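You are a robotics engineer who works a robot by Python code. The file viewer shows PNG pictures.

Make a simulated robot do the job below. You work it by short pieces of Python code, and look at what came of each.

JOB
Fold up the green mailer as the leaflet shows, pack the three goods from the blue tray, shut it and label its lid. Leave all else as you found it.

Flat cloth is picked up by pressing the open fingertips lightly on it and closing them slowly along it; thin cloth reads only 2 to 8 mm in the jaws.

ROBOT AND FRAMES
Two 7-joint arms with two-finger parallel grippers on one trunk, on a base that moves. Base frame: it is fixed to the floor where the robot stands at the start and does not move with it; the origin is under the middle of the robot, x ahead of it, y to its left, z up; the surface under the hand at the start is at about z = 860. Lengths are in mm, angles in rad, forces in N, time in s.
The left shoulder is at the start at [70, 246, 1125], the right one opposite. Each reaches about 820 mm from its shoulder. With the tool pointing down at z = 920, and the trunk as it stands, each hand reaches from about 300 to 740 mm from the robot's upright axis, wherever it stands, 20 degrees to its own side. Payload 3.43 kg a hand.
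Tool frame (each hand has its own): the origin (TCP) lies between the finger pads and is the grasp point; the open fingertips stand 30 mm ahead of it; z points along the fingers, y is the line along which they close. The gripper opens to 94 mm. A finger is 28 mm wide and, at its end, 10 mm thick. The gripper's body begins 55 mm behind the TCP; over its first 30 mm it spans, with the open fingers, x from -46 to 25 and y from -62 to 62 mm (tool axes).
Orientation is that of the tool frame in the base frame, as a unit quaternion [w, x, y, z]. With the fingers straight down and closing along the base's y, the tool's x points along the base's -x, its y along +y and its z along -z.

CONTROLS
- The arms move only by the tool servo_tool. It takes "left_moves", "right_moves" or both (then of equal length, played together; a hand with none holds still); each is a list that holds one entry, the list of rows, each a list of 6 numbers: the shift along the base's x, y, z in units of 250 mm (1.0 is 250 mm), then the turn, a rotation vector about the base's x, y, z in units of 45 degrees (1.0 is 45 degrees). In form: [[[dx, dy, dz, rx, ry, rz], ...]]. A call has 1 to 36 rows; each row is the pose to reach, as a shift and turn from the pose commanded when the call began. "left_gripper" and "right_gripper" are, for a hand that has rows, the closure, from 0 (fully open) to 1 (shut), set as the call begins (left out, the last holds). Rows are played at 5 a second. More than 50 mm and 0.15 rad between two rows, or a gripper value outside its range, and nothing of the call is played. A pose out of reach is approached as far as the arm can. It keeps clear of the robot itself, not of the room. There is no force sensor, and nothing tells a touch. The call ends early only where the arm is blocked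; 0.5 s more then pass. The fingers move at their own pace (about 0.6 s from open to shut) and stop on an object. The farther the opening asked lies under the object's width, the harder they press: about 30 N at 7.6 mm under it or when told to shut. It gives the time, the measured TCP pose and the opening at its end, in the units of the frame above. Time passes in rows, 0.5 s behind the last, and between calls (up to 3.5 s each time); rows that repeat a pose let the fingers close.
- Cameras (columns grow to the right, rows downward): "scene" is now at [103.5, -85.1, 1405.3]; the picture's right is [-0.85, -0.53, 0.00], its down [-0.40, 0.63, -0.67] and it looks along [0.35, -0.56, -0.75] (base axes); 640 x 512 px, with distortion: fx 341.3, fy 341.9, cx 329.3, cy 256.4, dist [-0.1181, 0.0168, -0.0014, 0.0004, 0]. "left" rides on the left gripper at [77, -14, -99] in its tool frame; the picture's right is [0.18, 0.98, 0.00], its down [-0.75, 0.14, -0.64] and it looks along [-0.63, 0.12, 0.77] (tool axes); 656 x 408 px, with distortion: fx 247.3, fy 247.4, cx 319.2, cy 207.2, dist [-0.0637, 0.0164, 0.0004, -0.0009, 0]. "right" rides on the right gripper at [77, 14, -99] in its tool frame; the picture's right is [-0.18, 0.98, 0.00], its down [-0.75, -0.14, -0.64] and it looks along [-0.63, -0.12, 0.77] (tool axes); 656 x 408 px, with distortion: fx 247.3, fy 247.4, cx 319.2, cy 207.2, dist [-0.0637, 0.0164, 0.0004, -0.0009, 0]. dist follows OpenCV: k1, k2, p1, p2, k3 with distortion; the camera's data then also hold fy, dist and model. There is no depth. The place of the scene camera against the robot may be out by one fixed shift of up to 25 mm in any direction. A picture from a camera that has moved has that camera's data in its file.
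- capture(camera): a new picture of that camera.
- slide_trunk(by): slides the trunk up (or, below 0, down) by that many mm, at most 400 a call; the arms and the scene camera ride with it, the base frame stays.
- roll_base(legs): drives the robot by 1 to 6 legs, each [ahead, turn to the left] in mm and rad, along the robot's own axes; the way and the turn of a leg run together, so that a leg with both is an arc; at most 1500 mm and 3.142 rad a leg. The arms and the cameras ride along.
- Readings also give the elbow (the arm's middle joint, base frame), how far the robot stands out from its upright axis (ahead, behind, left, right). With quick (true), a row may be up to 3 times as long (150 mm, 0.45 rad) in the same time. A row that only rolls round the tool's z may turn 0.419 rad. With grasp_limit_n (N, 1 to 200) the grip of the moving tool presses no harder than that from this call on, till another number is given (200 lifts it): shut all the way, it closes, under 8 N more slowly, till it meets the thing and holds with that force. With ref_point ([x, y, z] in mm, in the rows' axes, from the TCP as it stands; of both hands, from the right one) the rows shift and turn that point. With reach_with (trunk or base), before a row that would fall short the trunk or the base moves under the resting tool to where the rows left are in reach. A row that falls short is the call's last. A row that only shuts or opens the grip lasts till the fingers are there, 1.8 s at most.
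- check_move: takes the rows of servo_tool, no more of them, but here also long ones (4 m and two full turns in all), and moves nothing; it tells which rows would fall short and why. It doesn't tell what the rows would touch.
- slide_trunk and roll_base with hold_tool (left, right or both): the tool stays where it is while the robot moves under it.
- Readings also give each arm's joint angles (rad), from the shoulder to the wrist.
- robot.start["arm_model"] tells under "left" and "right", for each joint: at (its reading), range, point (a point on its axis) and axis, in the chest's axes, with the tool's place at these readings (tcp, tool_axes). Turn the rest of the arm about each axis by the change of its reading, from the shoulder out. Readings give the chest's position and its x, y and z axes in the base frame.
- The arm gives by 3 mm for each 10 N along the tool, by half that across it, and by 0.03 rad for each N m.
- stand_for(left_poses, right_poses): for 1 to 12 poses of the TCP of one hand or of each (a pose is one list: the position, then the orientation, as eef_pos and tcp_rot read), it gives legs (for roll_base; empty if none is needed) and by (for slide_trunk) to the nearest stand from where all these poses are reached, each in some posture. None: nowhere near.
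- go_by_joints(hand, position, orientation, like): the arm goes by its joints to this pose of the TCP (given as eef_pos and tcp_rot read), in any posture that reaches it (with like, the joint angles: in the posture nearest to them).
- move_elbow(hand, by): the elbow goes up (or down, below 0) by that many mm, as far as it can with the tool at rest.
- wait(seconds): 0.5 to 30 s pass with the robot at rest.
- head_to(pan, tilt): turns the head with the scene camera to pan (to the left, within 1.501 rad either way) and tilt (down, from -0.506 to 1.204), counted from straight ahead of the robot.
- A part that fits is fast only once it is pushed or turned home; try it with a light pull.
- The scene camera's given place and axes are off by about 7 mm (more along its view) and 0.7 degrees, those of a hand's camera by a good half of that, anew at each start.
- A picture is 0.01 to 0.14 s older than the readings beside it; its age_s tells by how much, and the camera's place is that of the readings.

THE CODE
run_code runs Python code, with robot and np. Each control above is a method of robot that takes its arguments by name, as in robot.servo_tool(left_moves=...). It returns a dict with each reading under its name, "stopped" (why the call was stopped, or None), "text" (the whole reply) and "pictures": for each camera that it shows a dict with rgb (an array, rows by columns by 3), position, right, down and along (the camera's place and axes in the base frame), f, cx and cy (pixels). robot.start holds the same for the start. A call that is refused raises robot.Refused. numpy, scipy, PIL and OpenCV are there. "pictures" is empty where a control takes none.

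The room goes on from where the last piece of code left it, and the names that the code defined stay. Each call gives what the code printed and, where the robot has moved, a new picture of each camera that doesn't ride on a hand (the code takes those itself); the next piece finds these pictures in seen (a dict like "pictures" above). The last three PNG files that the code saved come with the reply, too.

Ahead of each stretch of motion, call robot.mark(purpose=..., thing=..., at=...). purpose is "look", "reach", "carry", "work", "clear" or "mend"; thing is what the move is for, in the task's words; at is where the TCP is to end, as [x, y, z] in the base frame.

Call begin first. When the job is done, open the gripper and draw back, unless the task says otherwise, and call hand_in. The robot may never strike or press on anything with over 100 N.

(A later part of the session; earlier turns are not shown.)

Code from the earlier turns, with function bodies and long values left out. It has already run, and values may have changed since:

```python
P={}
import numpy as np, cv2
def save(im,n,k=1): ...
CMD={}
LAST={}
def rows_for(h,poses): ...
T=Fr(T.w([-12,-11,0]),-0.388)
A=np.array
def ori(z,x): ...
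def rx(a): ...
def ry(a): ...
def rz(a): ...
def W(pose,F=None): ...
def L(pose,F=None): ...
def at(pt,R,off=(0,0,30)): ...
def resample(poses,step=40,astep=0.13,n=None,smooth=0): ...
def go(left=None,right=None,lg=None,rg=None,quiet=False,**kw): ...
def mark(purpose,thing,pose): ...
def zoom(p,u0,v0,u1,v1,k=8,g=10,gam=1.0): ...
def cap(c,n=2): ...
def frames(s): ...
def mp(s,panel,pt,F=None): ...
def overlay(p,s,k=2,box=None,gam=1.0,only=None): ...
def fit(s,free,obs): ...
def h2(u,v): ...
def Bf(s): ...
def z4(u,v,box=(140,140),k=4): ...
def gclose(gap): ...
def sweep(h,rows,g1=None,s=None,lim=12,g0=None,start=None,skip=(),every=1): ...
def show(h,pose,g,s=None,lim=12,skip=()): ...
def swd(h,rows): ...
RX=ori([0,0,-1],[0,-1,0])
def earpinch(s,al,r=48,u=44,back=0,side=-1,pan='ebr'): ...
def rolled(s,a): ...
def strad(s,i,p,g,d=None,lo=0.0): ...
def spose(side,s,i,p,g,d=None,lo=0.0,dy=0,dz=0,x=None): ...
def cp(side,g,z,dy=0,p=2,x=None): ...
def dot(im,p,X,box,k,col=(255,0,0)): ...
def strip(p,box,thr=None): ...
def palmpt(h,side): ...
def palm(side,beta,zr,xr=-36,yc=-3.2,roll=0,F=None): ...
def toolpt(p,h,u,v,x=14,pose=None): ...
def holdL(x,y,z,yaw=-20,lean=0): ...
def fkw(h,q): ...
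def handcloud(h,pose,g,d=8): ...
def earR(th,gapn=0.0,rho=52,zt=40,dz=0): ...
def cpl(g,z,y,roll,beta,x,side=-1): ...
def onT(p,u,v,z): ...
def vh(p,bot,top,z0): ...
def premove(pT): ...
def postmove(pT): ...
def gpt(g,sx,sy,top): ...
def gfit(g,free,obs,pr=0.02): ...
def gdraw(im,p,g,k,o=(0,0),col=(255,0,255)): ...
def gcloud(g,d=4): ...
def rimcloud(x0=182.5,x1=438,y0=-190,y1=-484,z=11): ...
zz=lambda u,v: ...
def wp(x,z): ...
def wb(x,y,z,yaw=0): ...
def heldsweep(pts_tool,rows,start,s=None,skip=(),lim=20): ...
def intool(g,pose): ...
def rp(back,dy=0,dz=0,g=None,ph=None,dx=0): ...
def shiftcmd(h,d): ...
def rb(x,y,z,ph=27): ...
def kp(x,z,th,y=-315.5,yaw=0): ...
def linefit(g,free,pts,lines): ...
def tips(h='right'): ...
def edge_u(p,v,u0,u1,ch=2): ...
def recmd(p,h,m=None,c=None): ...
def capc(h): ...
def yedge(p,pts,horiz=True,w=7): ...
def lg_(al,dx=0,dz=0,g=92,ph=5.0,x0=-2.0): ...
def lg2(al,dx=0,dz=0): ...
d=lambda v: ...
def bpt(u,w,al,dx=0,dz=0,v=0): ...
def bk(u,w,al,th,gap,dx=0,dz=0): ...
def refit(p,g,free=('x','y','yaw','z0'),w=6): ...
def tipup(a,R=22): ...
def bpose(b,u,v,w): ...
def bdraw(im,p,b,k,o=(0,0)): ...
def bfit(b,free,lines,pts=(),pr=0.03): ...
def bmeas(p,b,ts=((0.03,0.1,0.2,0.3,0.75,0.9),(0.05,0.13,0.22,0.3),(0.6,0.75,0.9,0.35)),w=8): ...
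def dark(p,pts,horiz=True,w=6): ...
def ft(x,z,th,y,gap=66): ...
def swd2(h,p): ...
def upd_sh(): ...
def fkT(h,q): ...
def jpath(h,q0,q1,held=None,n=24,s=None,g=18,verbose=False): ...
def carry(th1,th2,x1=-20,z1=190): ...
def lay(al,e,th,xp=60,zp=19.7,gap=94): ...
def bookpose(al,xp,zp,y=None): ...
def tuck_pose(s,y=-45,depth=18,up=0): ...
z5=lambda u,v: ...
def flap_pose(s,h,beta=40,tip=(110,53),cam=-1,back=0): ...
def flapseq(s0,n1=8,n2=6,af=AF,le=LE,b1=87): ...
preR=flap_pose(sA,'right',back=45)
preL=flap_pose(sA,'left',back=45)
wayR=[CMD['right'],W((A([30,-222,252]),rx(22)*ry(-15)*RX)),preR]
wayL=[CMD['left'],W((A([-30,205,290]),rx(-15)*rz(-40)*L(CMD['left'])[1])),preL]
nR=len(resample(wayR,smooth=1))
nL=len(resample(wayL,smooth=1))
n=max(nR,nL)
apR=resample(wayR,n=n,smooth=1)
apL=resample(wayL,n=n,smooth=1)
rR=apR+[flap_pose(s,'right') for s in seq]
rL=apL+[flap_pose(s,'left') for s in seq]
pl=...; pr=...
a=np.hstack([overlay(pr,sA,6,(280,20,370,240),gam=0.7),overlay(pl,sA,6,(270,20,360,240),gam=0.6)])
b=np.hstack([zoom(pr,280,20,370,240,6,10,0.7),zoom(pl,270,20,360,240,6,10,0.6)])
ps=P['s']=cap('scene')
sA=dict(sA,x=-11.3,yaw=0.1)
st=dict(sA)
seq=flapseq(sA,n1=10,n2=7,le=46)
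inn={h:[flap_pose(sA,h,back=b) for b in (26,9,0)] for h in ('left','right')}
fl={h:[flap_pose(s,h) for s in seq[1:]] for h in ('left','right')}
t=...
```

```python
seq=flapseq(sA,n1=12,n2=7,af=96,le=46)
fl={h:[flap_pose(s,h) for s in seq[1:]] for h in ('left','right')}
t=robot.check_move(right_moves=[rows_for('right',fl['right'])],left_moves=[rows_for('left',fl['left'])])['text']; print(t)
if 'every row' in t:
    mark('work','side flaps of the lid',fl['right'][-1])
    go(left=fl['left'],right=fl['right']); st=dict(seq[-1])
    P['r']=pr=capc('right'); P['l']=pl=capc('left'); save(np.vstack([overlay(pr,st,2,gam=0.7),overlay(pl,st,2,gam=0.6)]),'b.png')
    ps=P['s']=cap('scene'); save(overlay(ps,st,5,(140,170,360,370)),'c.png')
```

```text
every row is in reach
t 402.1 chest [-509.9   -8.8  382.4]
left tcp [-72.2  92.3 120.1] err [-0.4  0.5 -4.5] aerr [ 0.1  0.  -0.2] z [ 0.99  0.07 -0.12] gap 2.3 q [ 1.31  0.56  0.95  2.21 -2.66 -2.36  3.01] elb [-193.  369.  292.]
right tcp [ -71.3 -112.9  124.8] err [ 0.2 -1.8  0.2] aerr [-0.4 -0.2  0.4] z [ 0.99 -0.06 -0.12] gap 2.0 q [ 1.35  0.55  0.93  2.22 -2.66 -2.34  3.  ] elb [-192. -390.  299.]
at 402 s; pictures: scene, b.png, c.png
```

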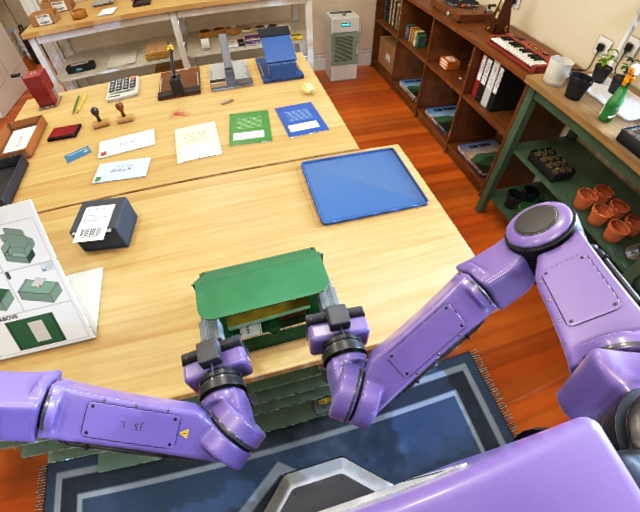

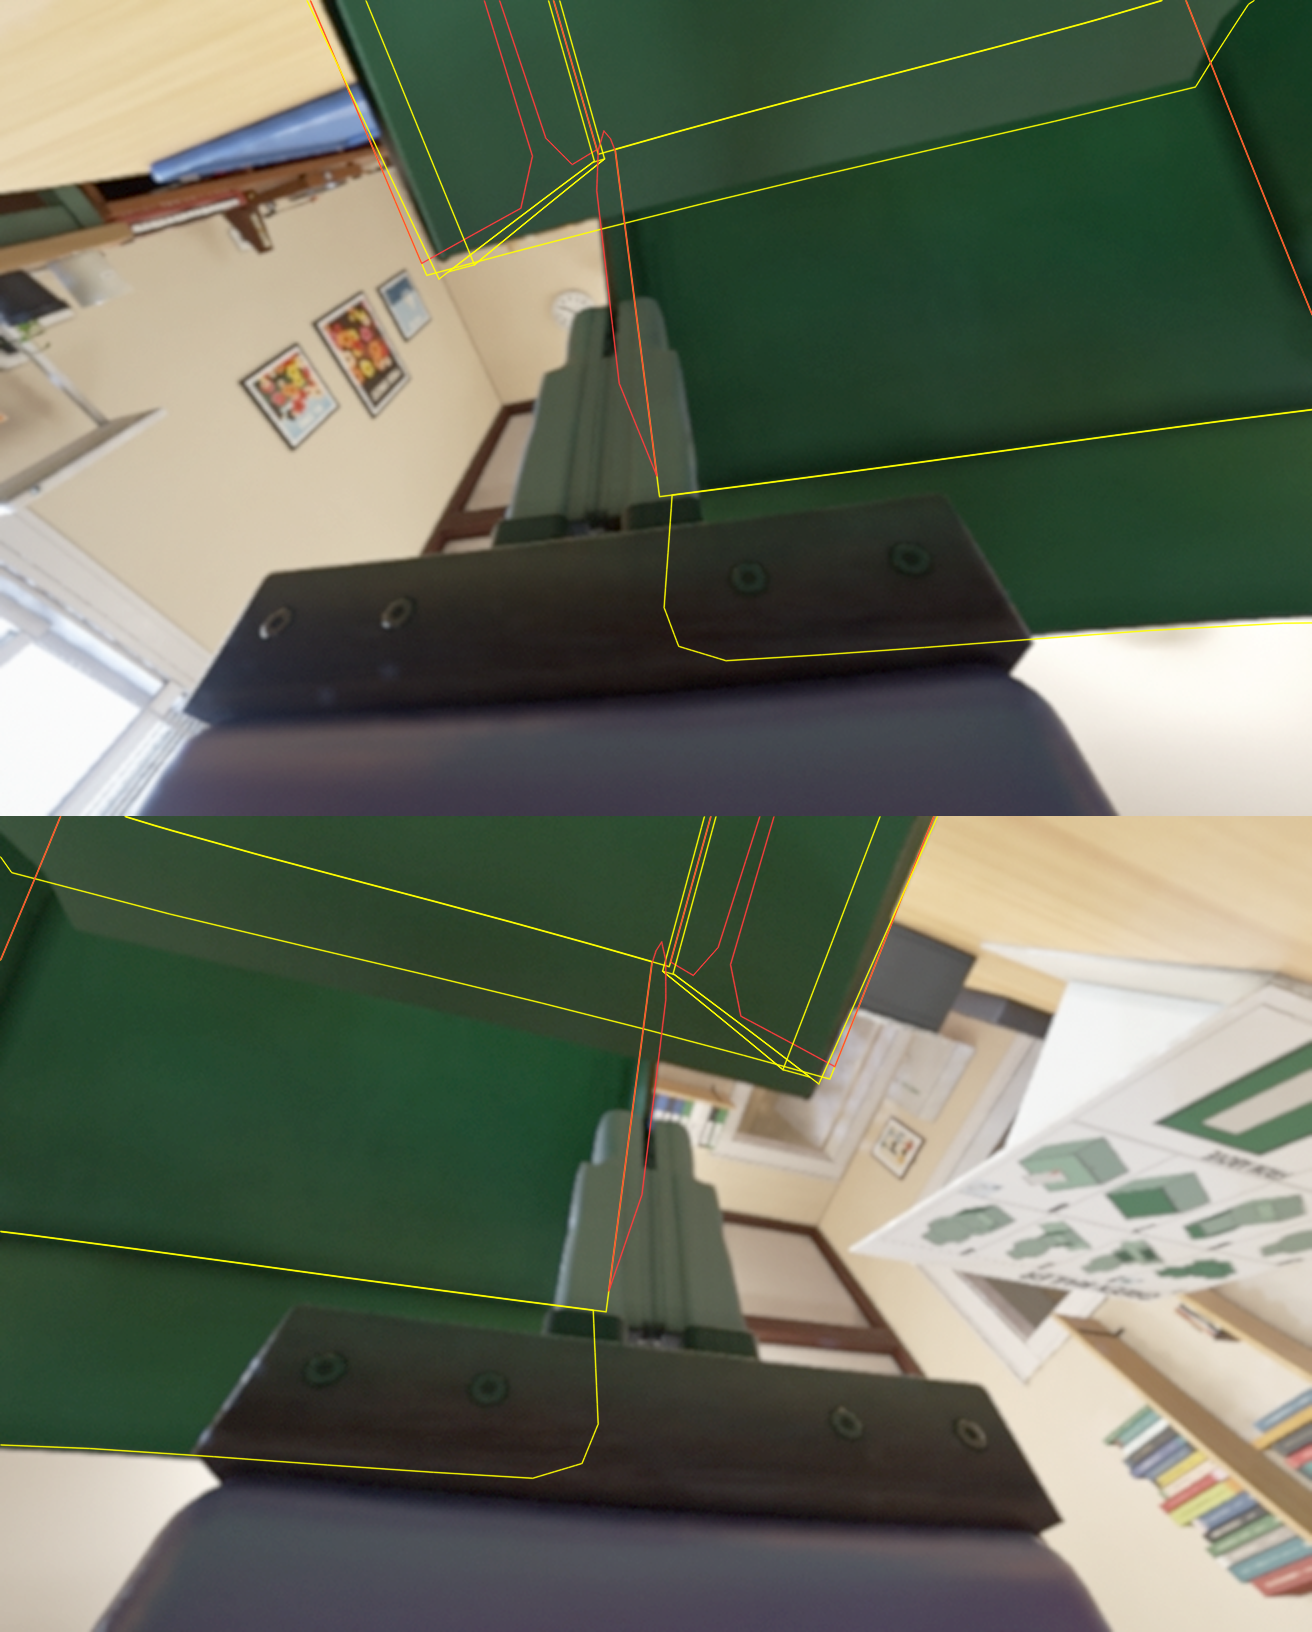

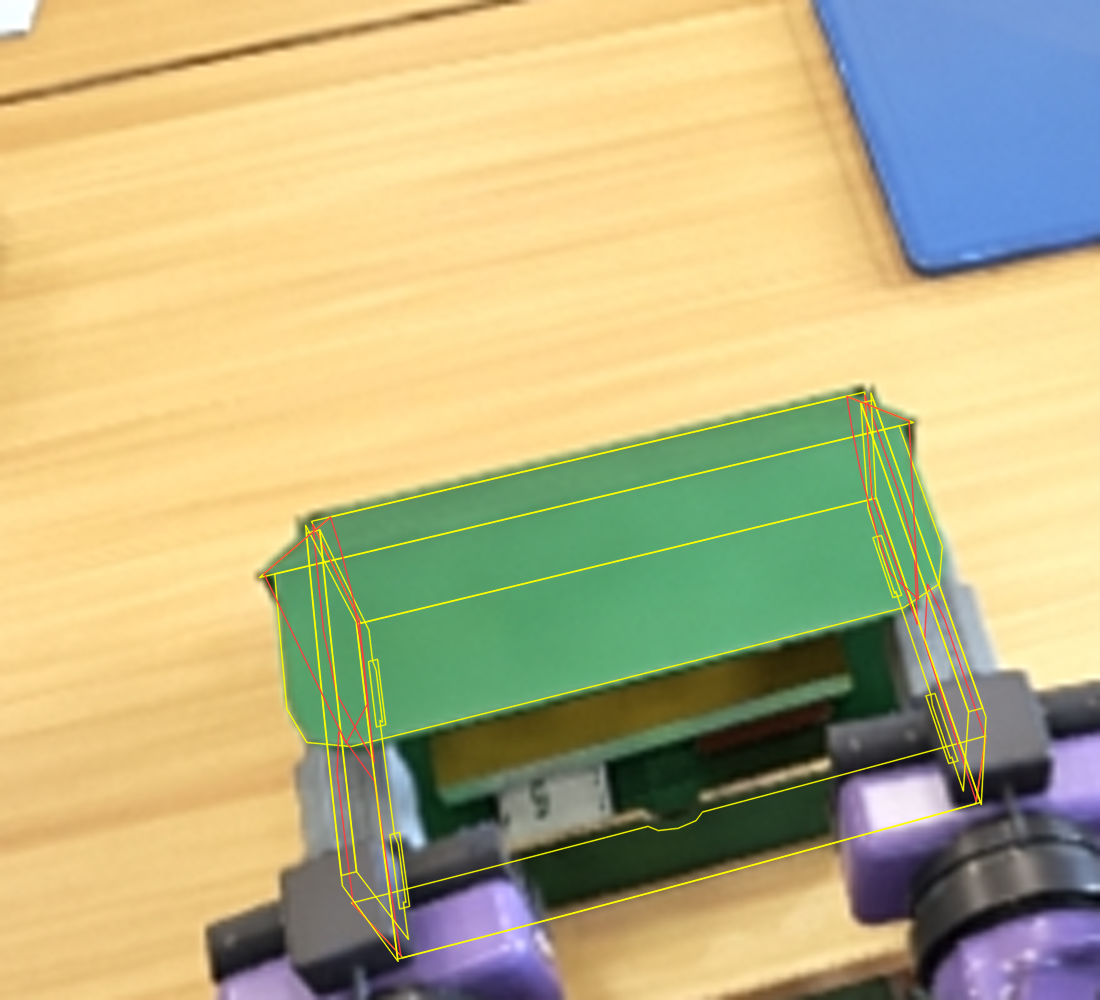

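```python
st=dict(st,x=-9.0); B=Bf(st); sR=dict(st,dl=88.5,dr=88.5,lid=42)
RLv=ori([0,0,-1],[0,1,0]); GL=52; GR=62; THC=50
def stopL(x,y=65,z=35): return W(at([x+14+GL/2,y,z],RLv),B)     # near finger's outer face at B x
def push(s,r=45,y=35,gapx=0,th=THC):
    "lower fingertip on the tuck's outer face, r from its crease (inner tip edge)"
    F=frames(s)['tk']; n=-F[:3,2]; R=rz(s['yaw'])*ry(-(90-th))*RX
    pt=(F@A([r,y,-1.2,1]))[:3]; o=R.apply([0,9,0]); lift=max(0,-(o@n))
    return W(at(pt+n*(lift+gapx),R,(0,GR/2,30)))
cl=L(CMD['left']); cr=L(CMD['right'])
b1=lambda c,d,dy=0: W((c[0]+c[1].apply([0,0,-d])+[0,dy,0],c[1]))
wayL=[b1(cl,26,5),W((A([-95,150,140]),rx(-20)*ry(12)*cl[1])),W((A([-10,215,150]),rx(-25)*ry(-25)*rz(35)*RLv)),W((A([125,185,105]),rx(-8)*RLv)),stopL(103,90,42)]
wayR=[b1(cr,26,-5),W((A([-128,-85,160]),rx(25)*ry(12)*cr[1])),W((A([-115,-15,240]),rx(10)*ry(-50)*RX)),push(sR,gapx=22)]
n=max(len(resample(w,smooth=1)) for w in (wayL,wayR)); print(n)
rL=[b1(cl,6,2),b1(cl,26,5)]+resample(wayL,n=n,smooth=1); rR=[b1(cr,6,-2),b1(cr,26,-5)]+resample(wayR,n=n,smooth=1)
sweep('left',rL,s=sR,g0=30,g1=GL,lim=22); sweep('right',rR,s=sR,g0=30,g1=GR,lim=22); print(swd('left',rL),swd('right',rR))
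PT=[(42,48),(43,62),(46,76),(50,88),(55,97),(61,102),(66,104),(71,103)]
rP=[push(dict(sR,lid=a,tk=b)) for a,b in PT]
print(robot.check_move(left_moves=[rows_for('left',rL+[stopL(88)]*len(rP))],right_moves=[rows_for('right',rR+rP)])['text'])
for (a,b),q in zip(PT,rP):
    s=dict(sR,lid=a,tk=b); print(180-s['b']-a,b,B.l(T.w(mp(s,'tk',(68,0)))).round(),end=' '); show('right',q,GR,s,lim=30)
```

```text
21
left 23 rows: f+/dl 7.4[0.2], f-/dl 7.8[5.8], f-/b 17.1[23.0], f-/lid 17.3[23.0], f-/ebl 17.8[23.2], f-/sl 19.1[22.7]
right 23 rows: f-/tk -4.9[14.2], f+/tk 7.0[22.7], f-/dr 7.4[0.2], f+/dr 20.7[0.2]
[324, 311, 289, 269, 256, 250, 251, 258, 269, 283, 299, 318, 342, 366, 392, 418, 450, 483, 515, 546, 577, 588, 604] [326, 313, 299, 285, 272, 263, 256, 250, 247, 246, 246, 246, 248, 250, 253, 257, 262, 271, 281, 293, 304, 337, 385]
left hand would fall short: row 7, 8, 9, 10, 11, 12, 13, 14, 15, 16, 17, 18, 23, 24, 25, 26, 27, 28, 29, 30, 31 (row 7: joint 4, 5, 7 at its end (1 is at the shoulder); short by 15.0 mm and 0.122 rad; another posture of the arm reaches the last pose; with reach_with the robot looks for a place from which the rows are in reach)
right hand would fall short: row 9, 10, 11, 12, 13, 14 (row 9: joint 4 at its end (1 is at the shoulder); short by 8.0 mm and 0.105 rad; another posture of the arm reaches the last pose; with reach_with the robot looks for a place from which the rows are in reach)
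51.0 48 [-82.   0. 200.] f+/tk 1.6
50.0 62 [-83.   0. 180.] f+/tk 2.3
47.0 76 [-82.   0. 156.] f+/tk 2.2, f-/tk 22.2, f-/lid 22.2
43.0 88 [-78.   0. 133.] f+/tk 2.4, f-/lid 16.8, f-/tk 17.1
38.0 97 [-74.   0. 113.] f+/tk 2.2, f-/lid 16.1, f-/tk 19.1
32.0 102 [-71.  -0.  94.] f+/tk 2.1, f-/lid 15.0, f-/tk 22.4
27.0 104 [-70.  -0.  80.] f+/tk 2.0, f-/lid 13.5, f+/f 24.3, f-/tk 25.3
22.0 103 [-71.  -0.  67.] f+/tk 2.0, f-/lid 11.1, f+/f 12.6, f-/tk 27.3
at 402 s; pictures: scene
```

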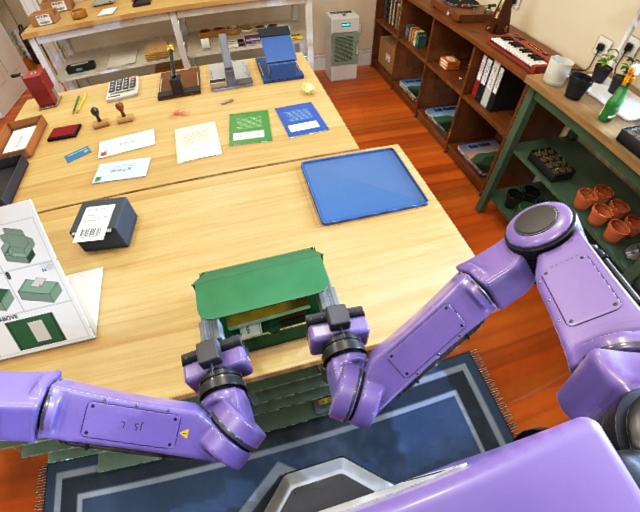

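```python
GL=48
def stopL(x,y=70,z=42): return W(at([x+14+GL/2,y,z],RLv),B)
Fw=ori([1,0,0],[0,0,-1])      # pointing ahead, camera below
def fw(pitch,roll,yaw=0): return rz(yaw)*ry(pitch)*rx(roll)*Fw    # roll>0: camera to the left
print(fw(90,90).apply([1,0,0]),fw(50,-90).apply([1,0,0]))
wayL=[b1(cl,26,5),W((A([-92,165,128]),fw(10,18,16))),W((A([-12,208,122]),fw(35,50,10))),W((A([115,192,105]),fw(72,85,0))),stopL(100,92,46)]
wayR=[b1(cr,26,-3),W((A([-137,-48,150]),fw(13,-15,-5))),W((A([-138,5,238]),fw(33,-50))),push(sR,gapx=22,y=38)]
n=max(len(resample(w,smooth=1)) for w in (wayL,wayR)); print(n)
rL=[b1(cl,6,2),b1(cl,26,5)]+resample(wayL,n=n,smooth=1); rR=[b1(cr,6,-1),b1(cr,26,-3)]+resample(wayR,n=n,smooth=1)
for s in (sR,dict(sR,lid=34)):
    sweep('left',rL,s=s,g0=30,g1=GL,lim=22); sweep('right',rR,s=s,g0=30,g1=GR,lim=22)
print(swd('left',rL),swd('right',rR))
rP=[push(dict(sR,lid=a,tk=b),y=38) for a,b in PT]
print(robot.check_move(left_moves=[rows_for('left',rL+[stopL(88)]*len(rP))],right_moves=[rows_for('right',rR+rP)])['text'])
```

```text
[0. 1. 0.] [-5.55111512e-17 -1.00000000e+00 -2.22044605e-16]
19
left 21 rows: f-/dl 2.9[4.5], f+/dl 7.4[0.2], f-/b 13.1[21.0], f-/lid 13.6[21.0], f-/ebl 13.9[21.0], f-/sl 14.7[20.8], body/dl 16.7[11.2], body/lid 17.4[19.8], f-/gl 18.6[20.8], f-/il 19.5[21.0]
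right 21 rows: f-/dr 7.4[0.2], f-/tk 9.2[9.2], f+/tk 10.7[19.5], f+/dr 20.8[0.2]
left 21 rows: body/lid 8.8[20.0], body/dl 8.8[20.0], f+/dl 9.8[0.2], f-/b 13.1[21.0], f-/lid 13.6[21.0], f-/dl 13.8[21.0], f-/ebl 13.9[21.0], f-/sl 14.7[20.8], f-/gl 18.6[20.8], f-/il 19.5[21.0]
right 21 rows: f+/tk 2.2[24.0], f-/dr 9.7[0.2], f+/dr 21.2[0.2]
[324, 311, 305, 300, 295, 291, 290, 291, 297, 307, 320, 338, 358, 382, 408, 435, 466, 498, 531, 563, 598] [327, 314, 311, 310, 309, 304, 300, 296, 292, 291, 292, 295, 300, 306, 314, 324, 334, 346, 359, 372, 387]
every row is in reach
at 402 s; pictures: scene
```

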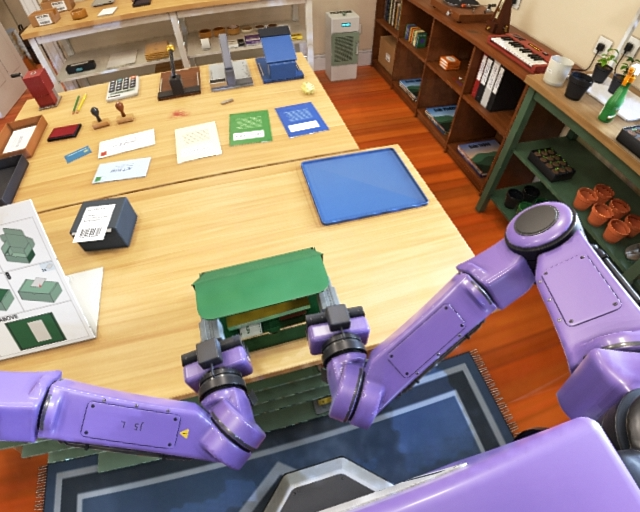

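```python
r0L=[b1(cl,3,2),b1(cl,18,4),b1(cl,34,6)]; r0R=[b1(cr,3,-2),b1(cr,18,-3),b1(cr,34,-2)]
t=robot.check_move(left_moves=[rows_for('left',r0L)],right_moves=[rows_for('right',r0R)])['text']; print(t)
if 'every row' in t:
    mark('clear','side flaps of the lid',r0R[-1])
    go(left=r0L,right=r0R,lg=gclose(GL),rg=gclose(GL),grasp_limit_n=200)
    P['r']=pr=capc('right'); P['l']=pl=capc('left'); save(np.vstack([overlay(pr,sR,2,gam=0.7),overlay(pl,sR,2,gam=0.6)]),'b.png')
    ps=P['s']=cap('scene'); save(overlay(ps,sR,5,(140,170,360,370)),'c.png')
```

```text
every row is in reach
t 403.3 chest [-509.    -9.7  380.3]
left tcp [-104.3   96.6  123.3] err [ 1.2  1.1 -5.6] aerr [ 0.   0.2 -0.2] z [ 0.99  0.07 -0.13] gap 48.3 q [ 1.22  0.61  0.98  2.29 -2.7  -2.46  3.01] elb [-207.  383.  270.]
right tcp [-104.9 -112.8  126.9] err [ 0.3 -1.9 -2. ] aerr [-0.1  0.2 -0.1] z [ 0.99 -0.07 -0.13] gap 48.0 q [ 1.23  0.59  0.98  2.29 -2.68 -2.47  3.01] elb [-208. -398.  272.]
at 403 s; pictures: scene, b.png, c.png
```

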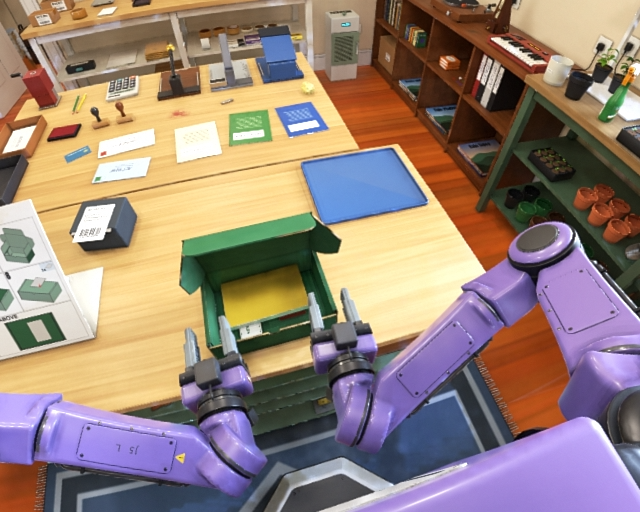

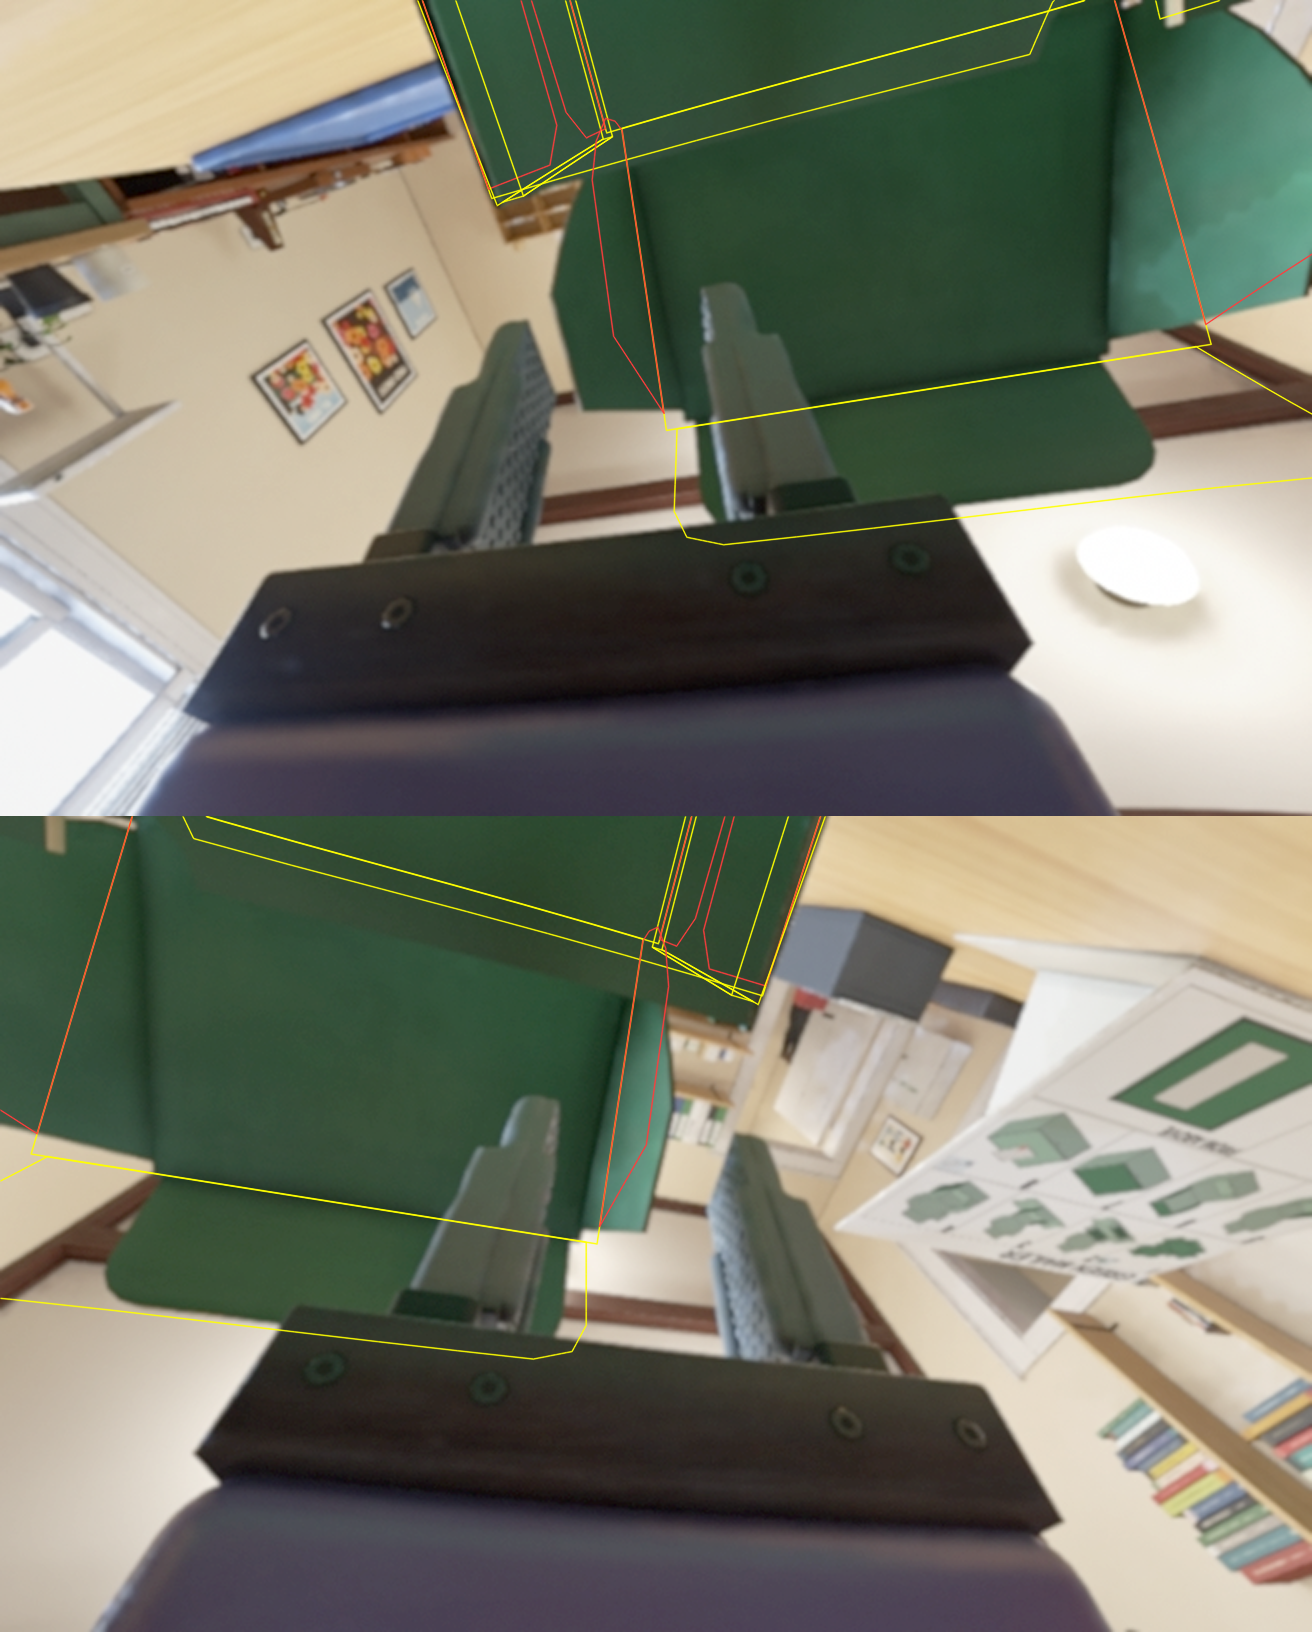

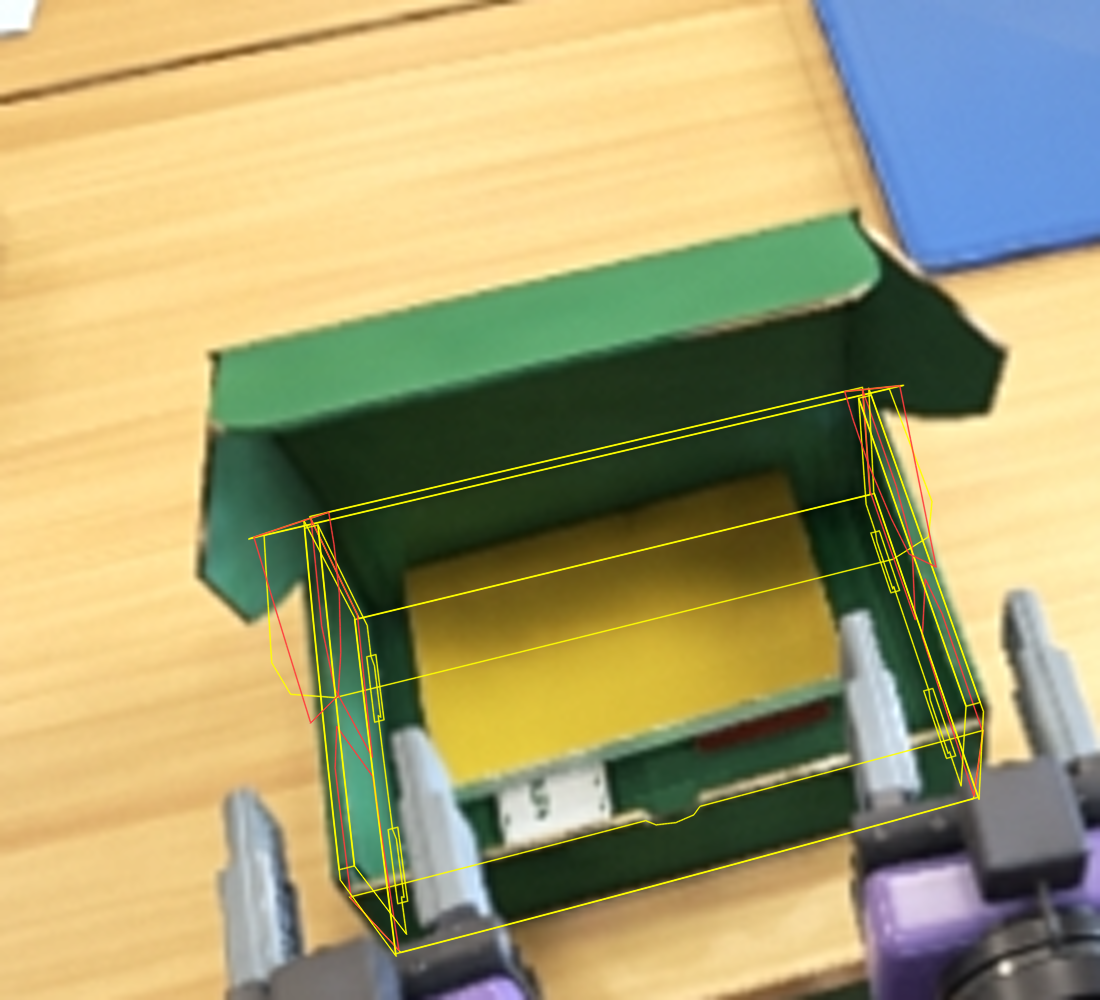

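```python
z5=lambda u,v: z4(u,v,(140,170),5)
hl=lambda u,v: h2(u,v-816)
obs=[(ps,'lid',(154,109),z5(210,353)),(ps,'lid',(154,-109),z5(857,209)),(ps,'dl',(124,66),z5(198,573)),(ps,'dl',(66,66),z5(250,622)),(ps,'dr',(124,-66),z5(1006,350)),(ps,'dr',(66,-66),z5(991,412)),(ps,'base',(-79,119),z5(397,953)),(ps,'base',(-79,-119),z5(979,797)),(ps,'f',(-74,117),z5(347,895)),
 (pr,'dr',(124,-66),h2(580,409)),(pr,'dr',(66,-66),h2(552,292)),(pr,'lid',(154,-109),h2(686,420)),(pr,'lid',(154,109),h2(1110,351)),(pr,'dl',(124,66),h2(1305,294)),(pr,'tk',(63,99),h2(1153,465)),
 (pl,'dl',(124,66),hl(647,1230)),(pl,'dl',(66,66),hl(673,1108)),(pl,'lid',(154,109),hl(581,1243)),(pl,'lid',(154,-109),hl(152,1172)),(pl,'tk',(63,-99),hl(108,1285))]
s3=fit(dict(sR,lid=20,dl=48,dr=48),['x','y','yaw','lid','dl','dr','tk'],obs)
save(overlay(ps,s3,5,(140,170,360,370)),'c.png'); save(np.vstack([overlay(pr,s3,2,gam=0.7),overlay(pl,s3,2,gam=0.6)]),'b.png')
```

```text
{'x': -16.6, 'y': -7.7, 'yaw': 0.3, 'lid': 17.1, 'dl': 73.7, 'dr': 49.8, 'tk': 49.7} res [-0.9  1.6 -0.6  1.5  0.7  2.4  0.7  3.1  0.3  1.3 -0.1  2.4 -0.6  4.1
  0.1  3.3  0.   4.7 -0.1  0.8 -2.8 -0.2 -0.3 -1.6 -1.8 -0.7 -1.4  2.9
 -1.1  0.9  0.9 -1.4  4.3 -6.2  2.7 -4.8  2.2 -4.5 -0.5 -1.8]
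at 403 s; pictures: c.png, b.png
```

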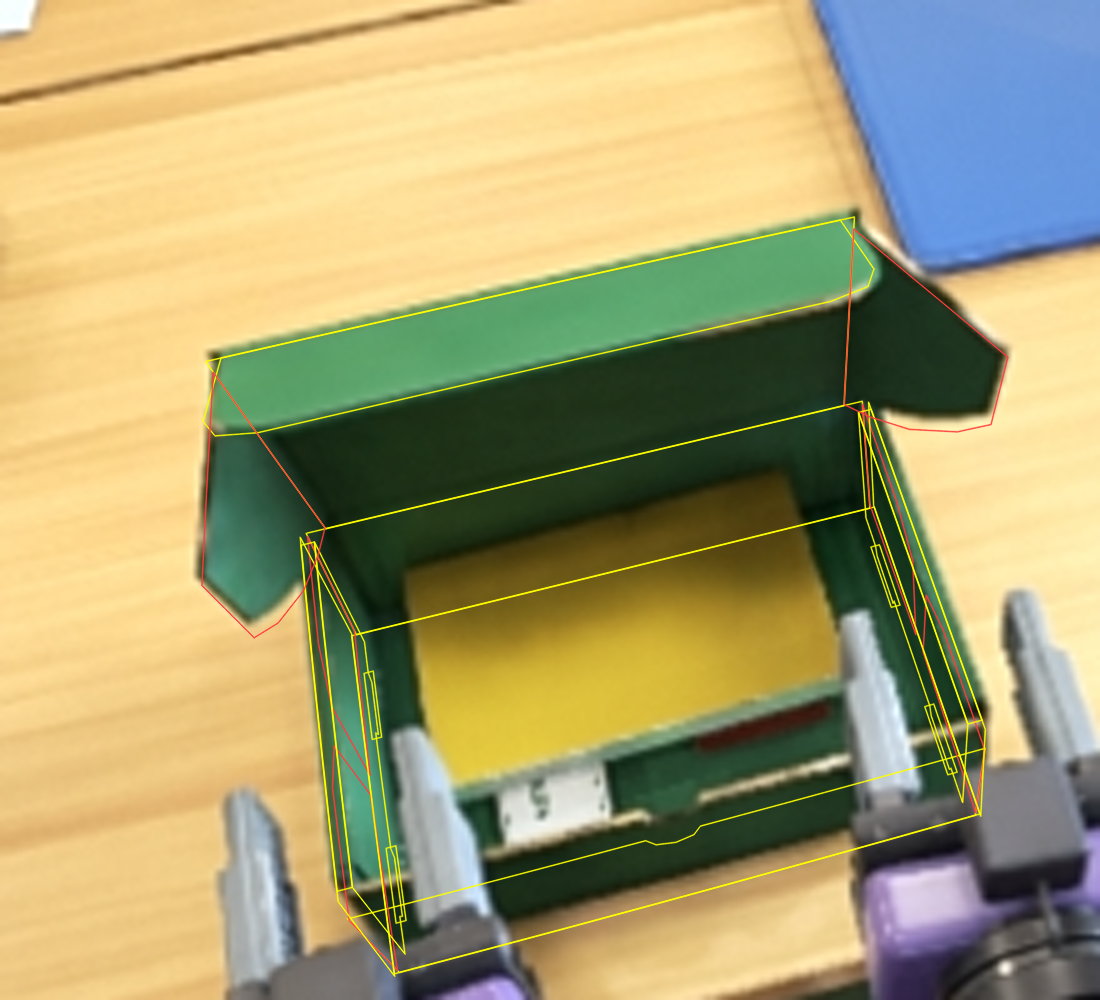

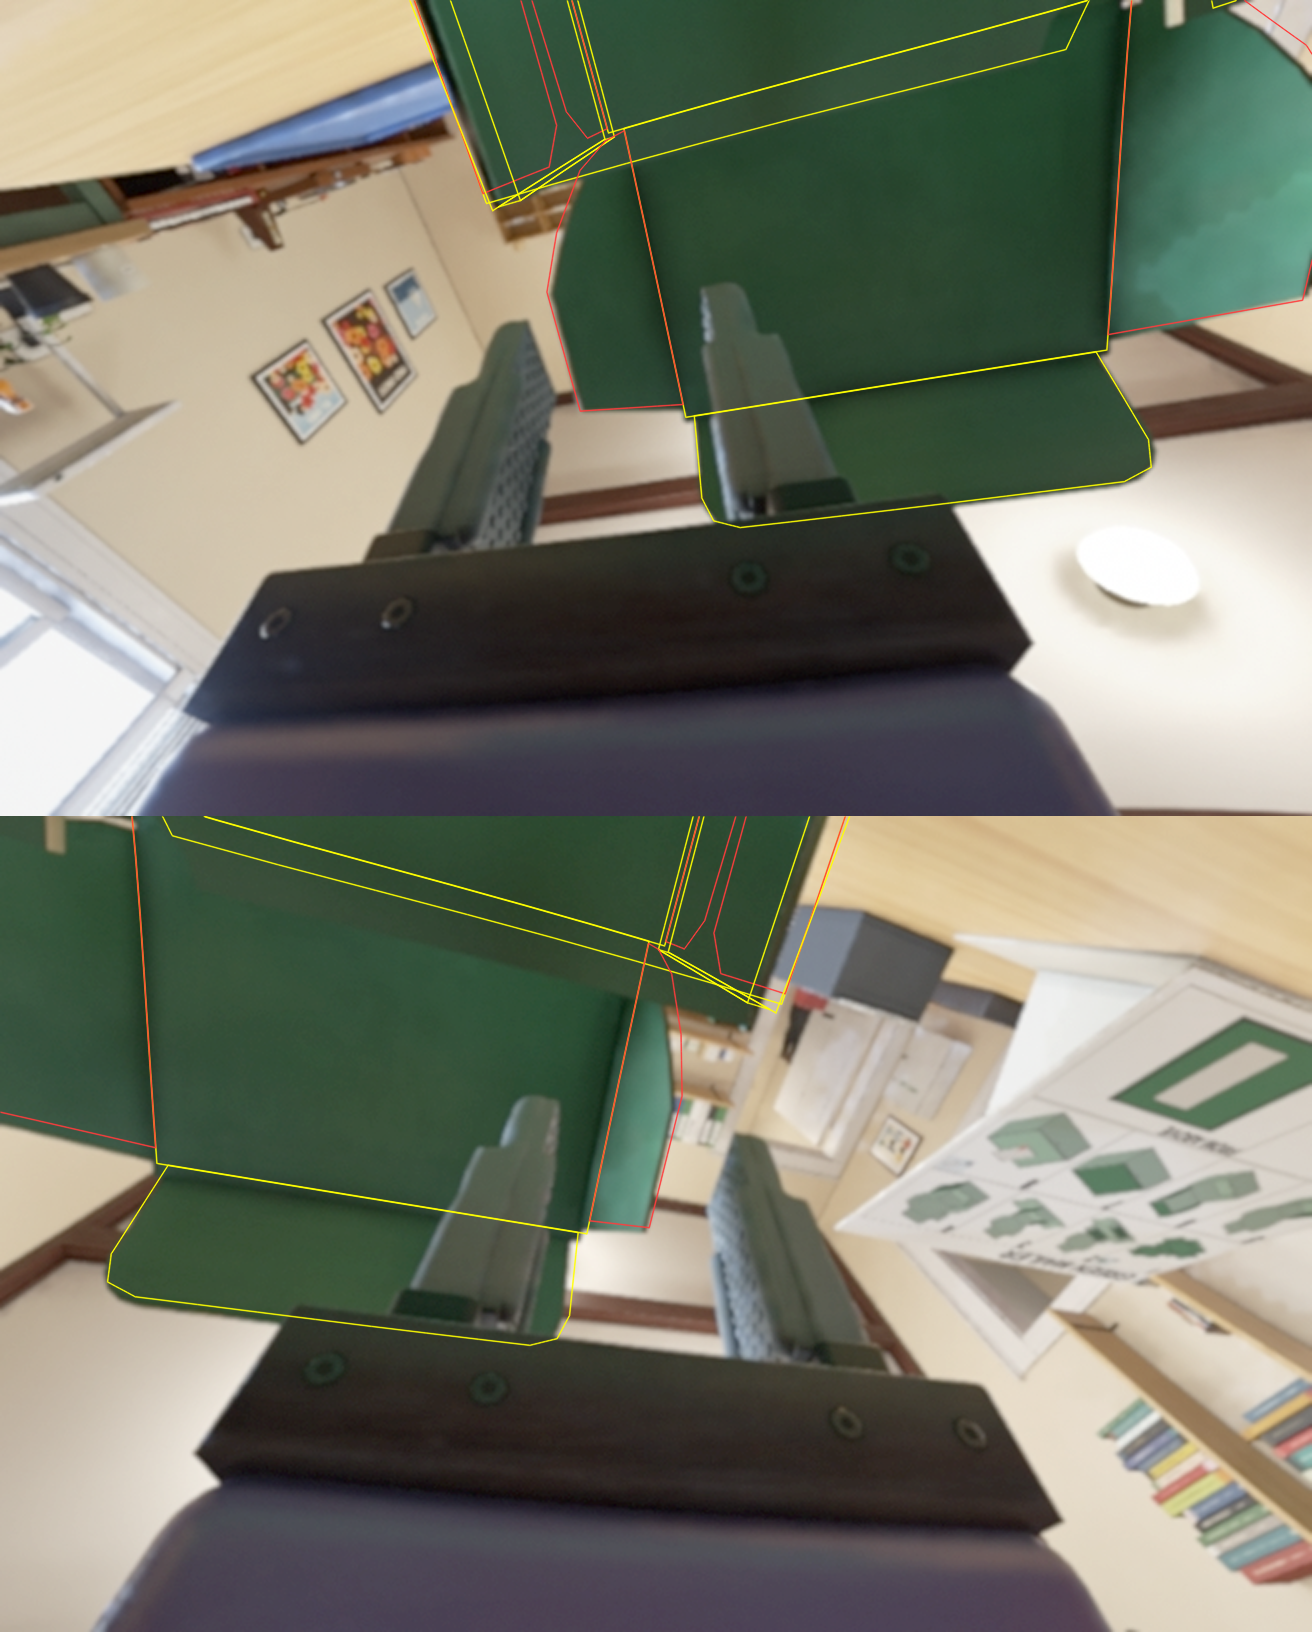

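```python
prm=cap('right'); plm=cap('left')
obs2=[(prm if o[0] is pr else plm if o[0] is pl else o[0],)+o[1:] for o in obs]+[(ps,'f',(-74,10),z5(645,816)),(ps,'f',(-74,-10),z5(700,799)),(ps,'f',(-74,-117),z5(980,719))]
s3=fit(dict(sR,lid=20,dl=75,dr=48),['x','y','yaw','b','lid','dl','dr','tk'],obs2)
save(overlay(ps,s3,5,(140,170,360,370)),'c.png'); save(np.vstack([overlay(prm,s3,2,gam=0.7),overlay(plm,s3,2,gam=0.6)]),'b.png')
for beta,tip in ((40,(110,53)),(35,(110,53)),(35,(112,56)),(35,(104,55)),(32,(112,57))):
    for phi in (42,38,34):
        s=dict(s3,dl=94,dr=94,b=88,lid=92-phi); q=flap_pose(s,'right',beta,tip); print(beta,tip,phi,round(np.degrees(np.arcsin(-L(q)[1].apply([0,0,1])[2]))),swd('right',[q]),end=' '); show('right',q,3,s,lim=22,skip=('dr','ir','efr','sr'))
```

```text
{'x': -7.4, 'y': -8.8, 'yaw': 0.2, 'b': 90.2, 'lid': 15.1, 'dl': 71.6, 'dr': 48.8, 'tk': 50.2} res [-0.1  0.8 -0.2  0.9  0.2  1.3  0.2  1.3  0.7  0.1  0.2  0.7 -0.7 -0.5
 -0.7 -0.8  0.1 -0.3  0.7 -0.3 -1.  -0.8  0.6 -1.1 -2.1  0.6 -0.7  2.
 -0.4  0.9 -0.1  1.   2.5 -2.5  0.3 -1.6  2.5 -0.6 -1.5  0.8 -0.4  0.1
 -0.5  0.6  0.   1.4]
40 (110, 53) 42 2 [347] body/tk 17.2, f-/gr 17.8, cam/table 18.5, f+/gr 21.2, f-/f 21.6
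40 (110, 53) 38 -2 [364] f-/gr 7.9, cam/table 8.4, f-/f 9.9, f+/f 10.8, f+/gr 14.6, body/tk 17.2
40 (110, 53) 34 -6 [382] f-/gr -2.9, f-/f -1.7, f+/f -0.8, cam/table 2.3, f+/gr 10.6, body/tk 17.2
35 (110, 53) 42 7 [334] body/tk 11.2, f-/gr 18.0, f+/gr 21.4
35 (110, 53) 38 3 [349] f-/gr 9.6, body/tk 11.2, f-/f 14.1, f+/gr 14.7, f+/f 15.0, cam/table 18.5
35 (110, 53) 34 -1 [366] f-/gr 0.2, f-/f 2.4, f+/f 3.3, f+/gr 10.7, body/tk 11.2, cam/table 11.9
35 (112, 56) 42 7 [333] body/tk 14.7, f-/gr 17.1, f+/gr 20.7
35 (112, 56) 38 3 [348] f-/gr 8.5, f-/f 12.8, f+/f 13.7, f+/gr 14.1, body/tk 14.7, cam/table 21.4
35 (112, 56) 34 -1 [366] f-/gr -1.0, f-/f 1.1, f+/f 2.0, f+/gr 10.7, body/tk 14.7, cam/table 15.2
35 (104, 55) 42 7 [340] body/tk 9.7, f-/gr 12.5, f+/gr 16.9, f-/f 20.7, f+/f 21.6
35 (104, 55) 38 3 [355] f-/gr 4.3, f-/f 9.0, body/tk 9.7, f+/f 10.0, f+/gr 11.8, cam/table 13.8
35 (104, 55) 34 -1 [372] f-/gr -4.6, f-/f -2.5, f+/f -1.6, cam/table 8.0, body/tk 9.7, f+/gr 10.5
32 (112, 57) 42 10 [326] body/tk 12.6, f-/gr 16.5, f+/gr 20.3
32 (112, 57) 38 6 [340] f-/gr 7.8, body/tk 12.6, f+/gr 13.7, f-/f 14.2, f+/f 15.1
32 (112, 57) 34 2 [357] f-/gr -1.0, f-/f 2.5, f+/f 3.5, f+/gr 10.8, body/tk 12.6, cam/table 21.1
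at 403 s; pictures: c.png, b.png
```

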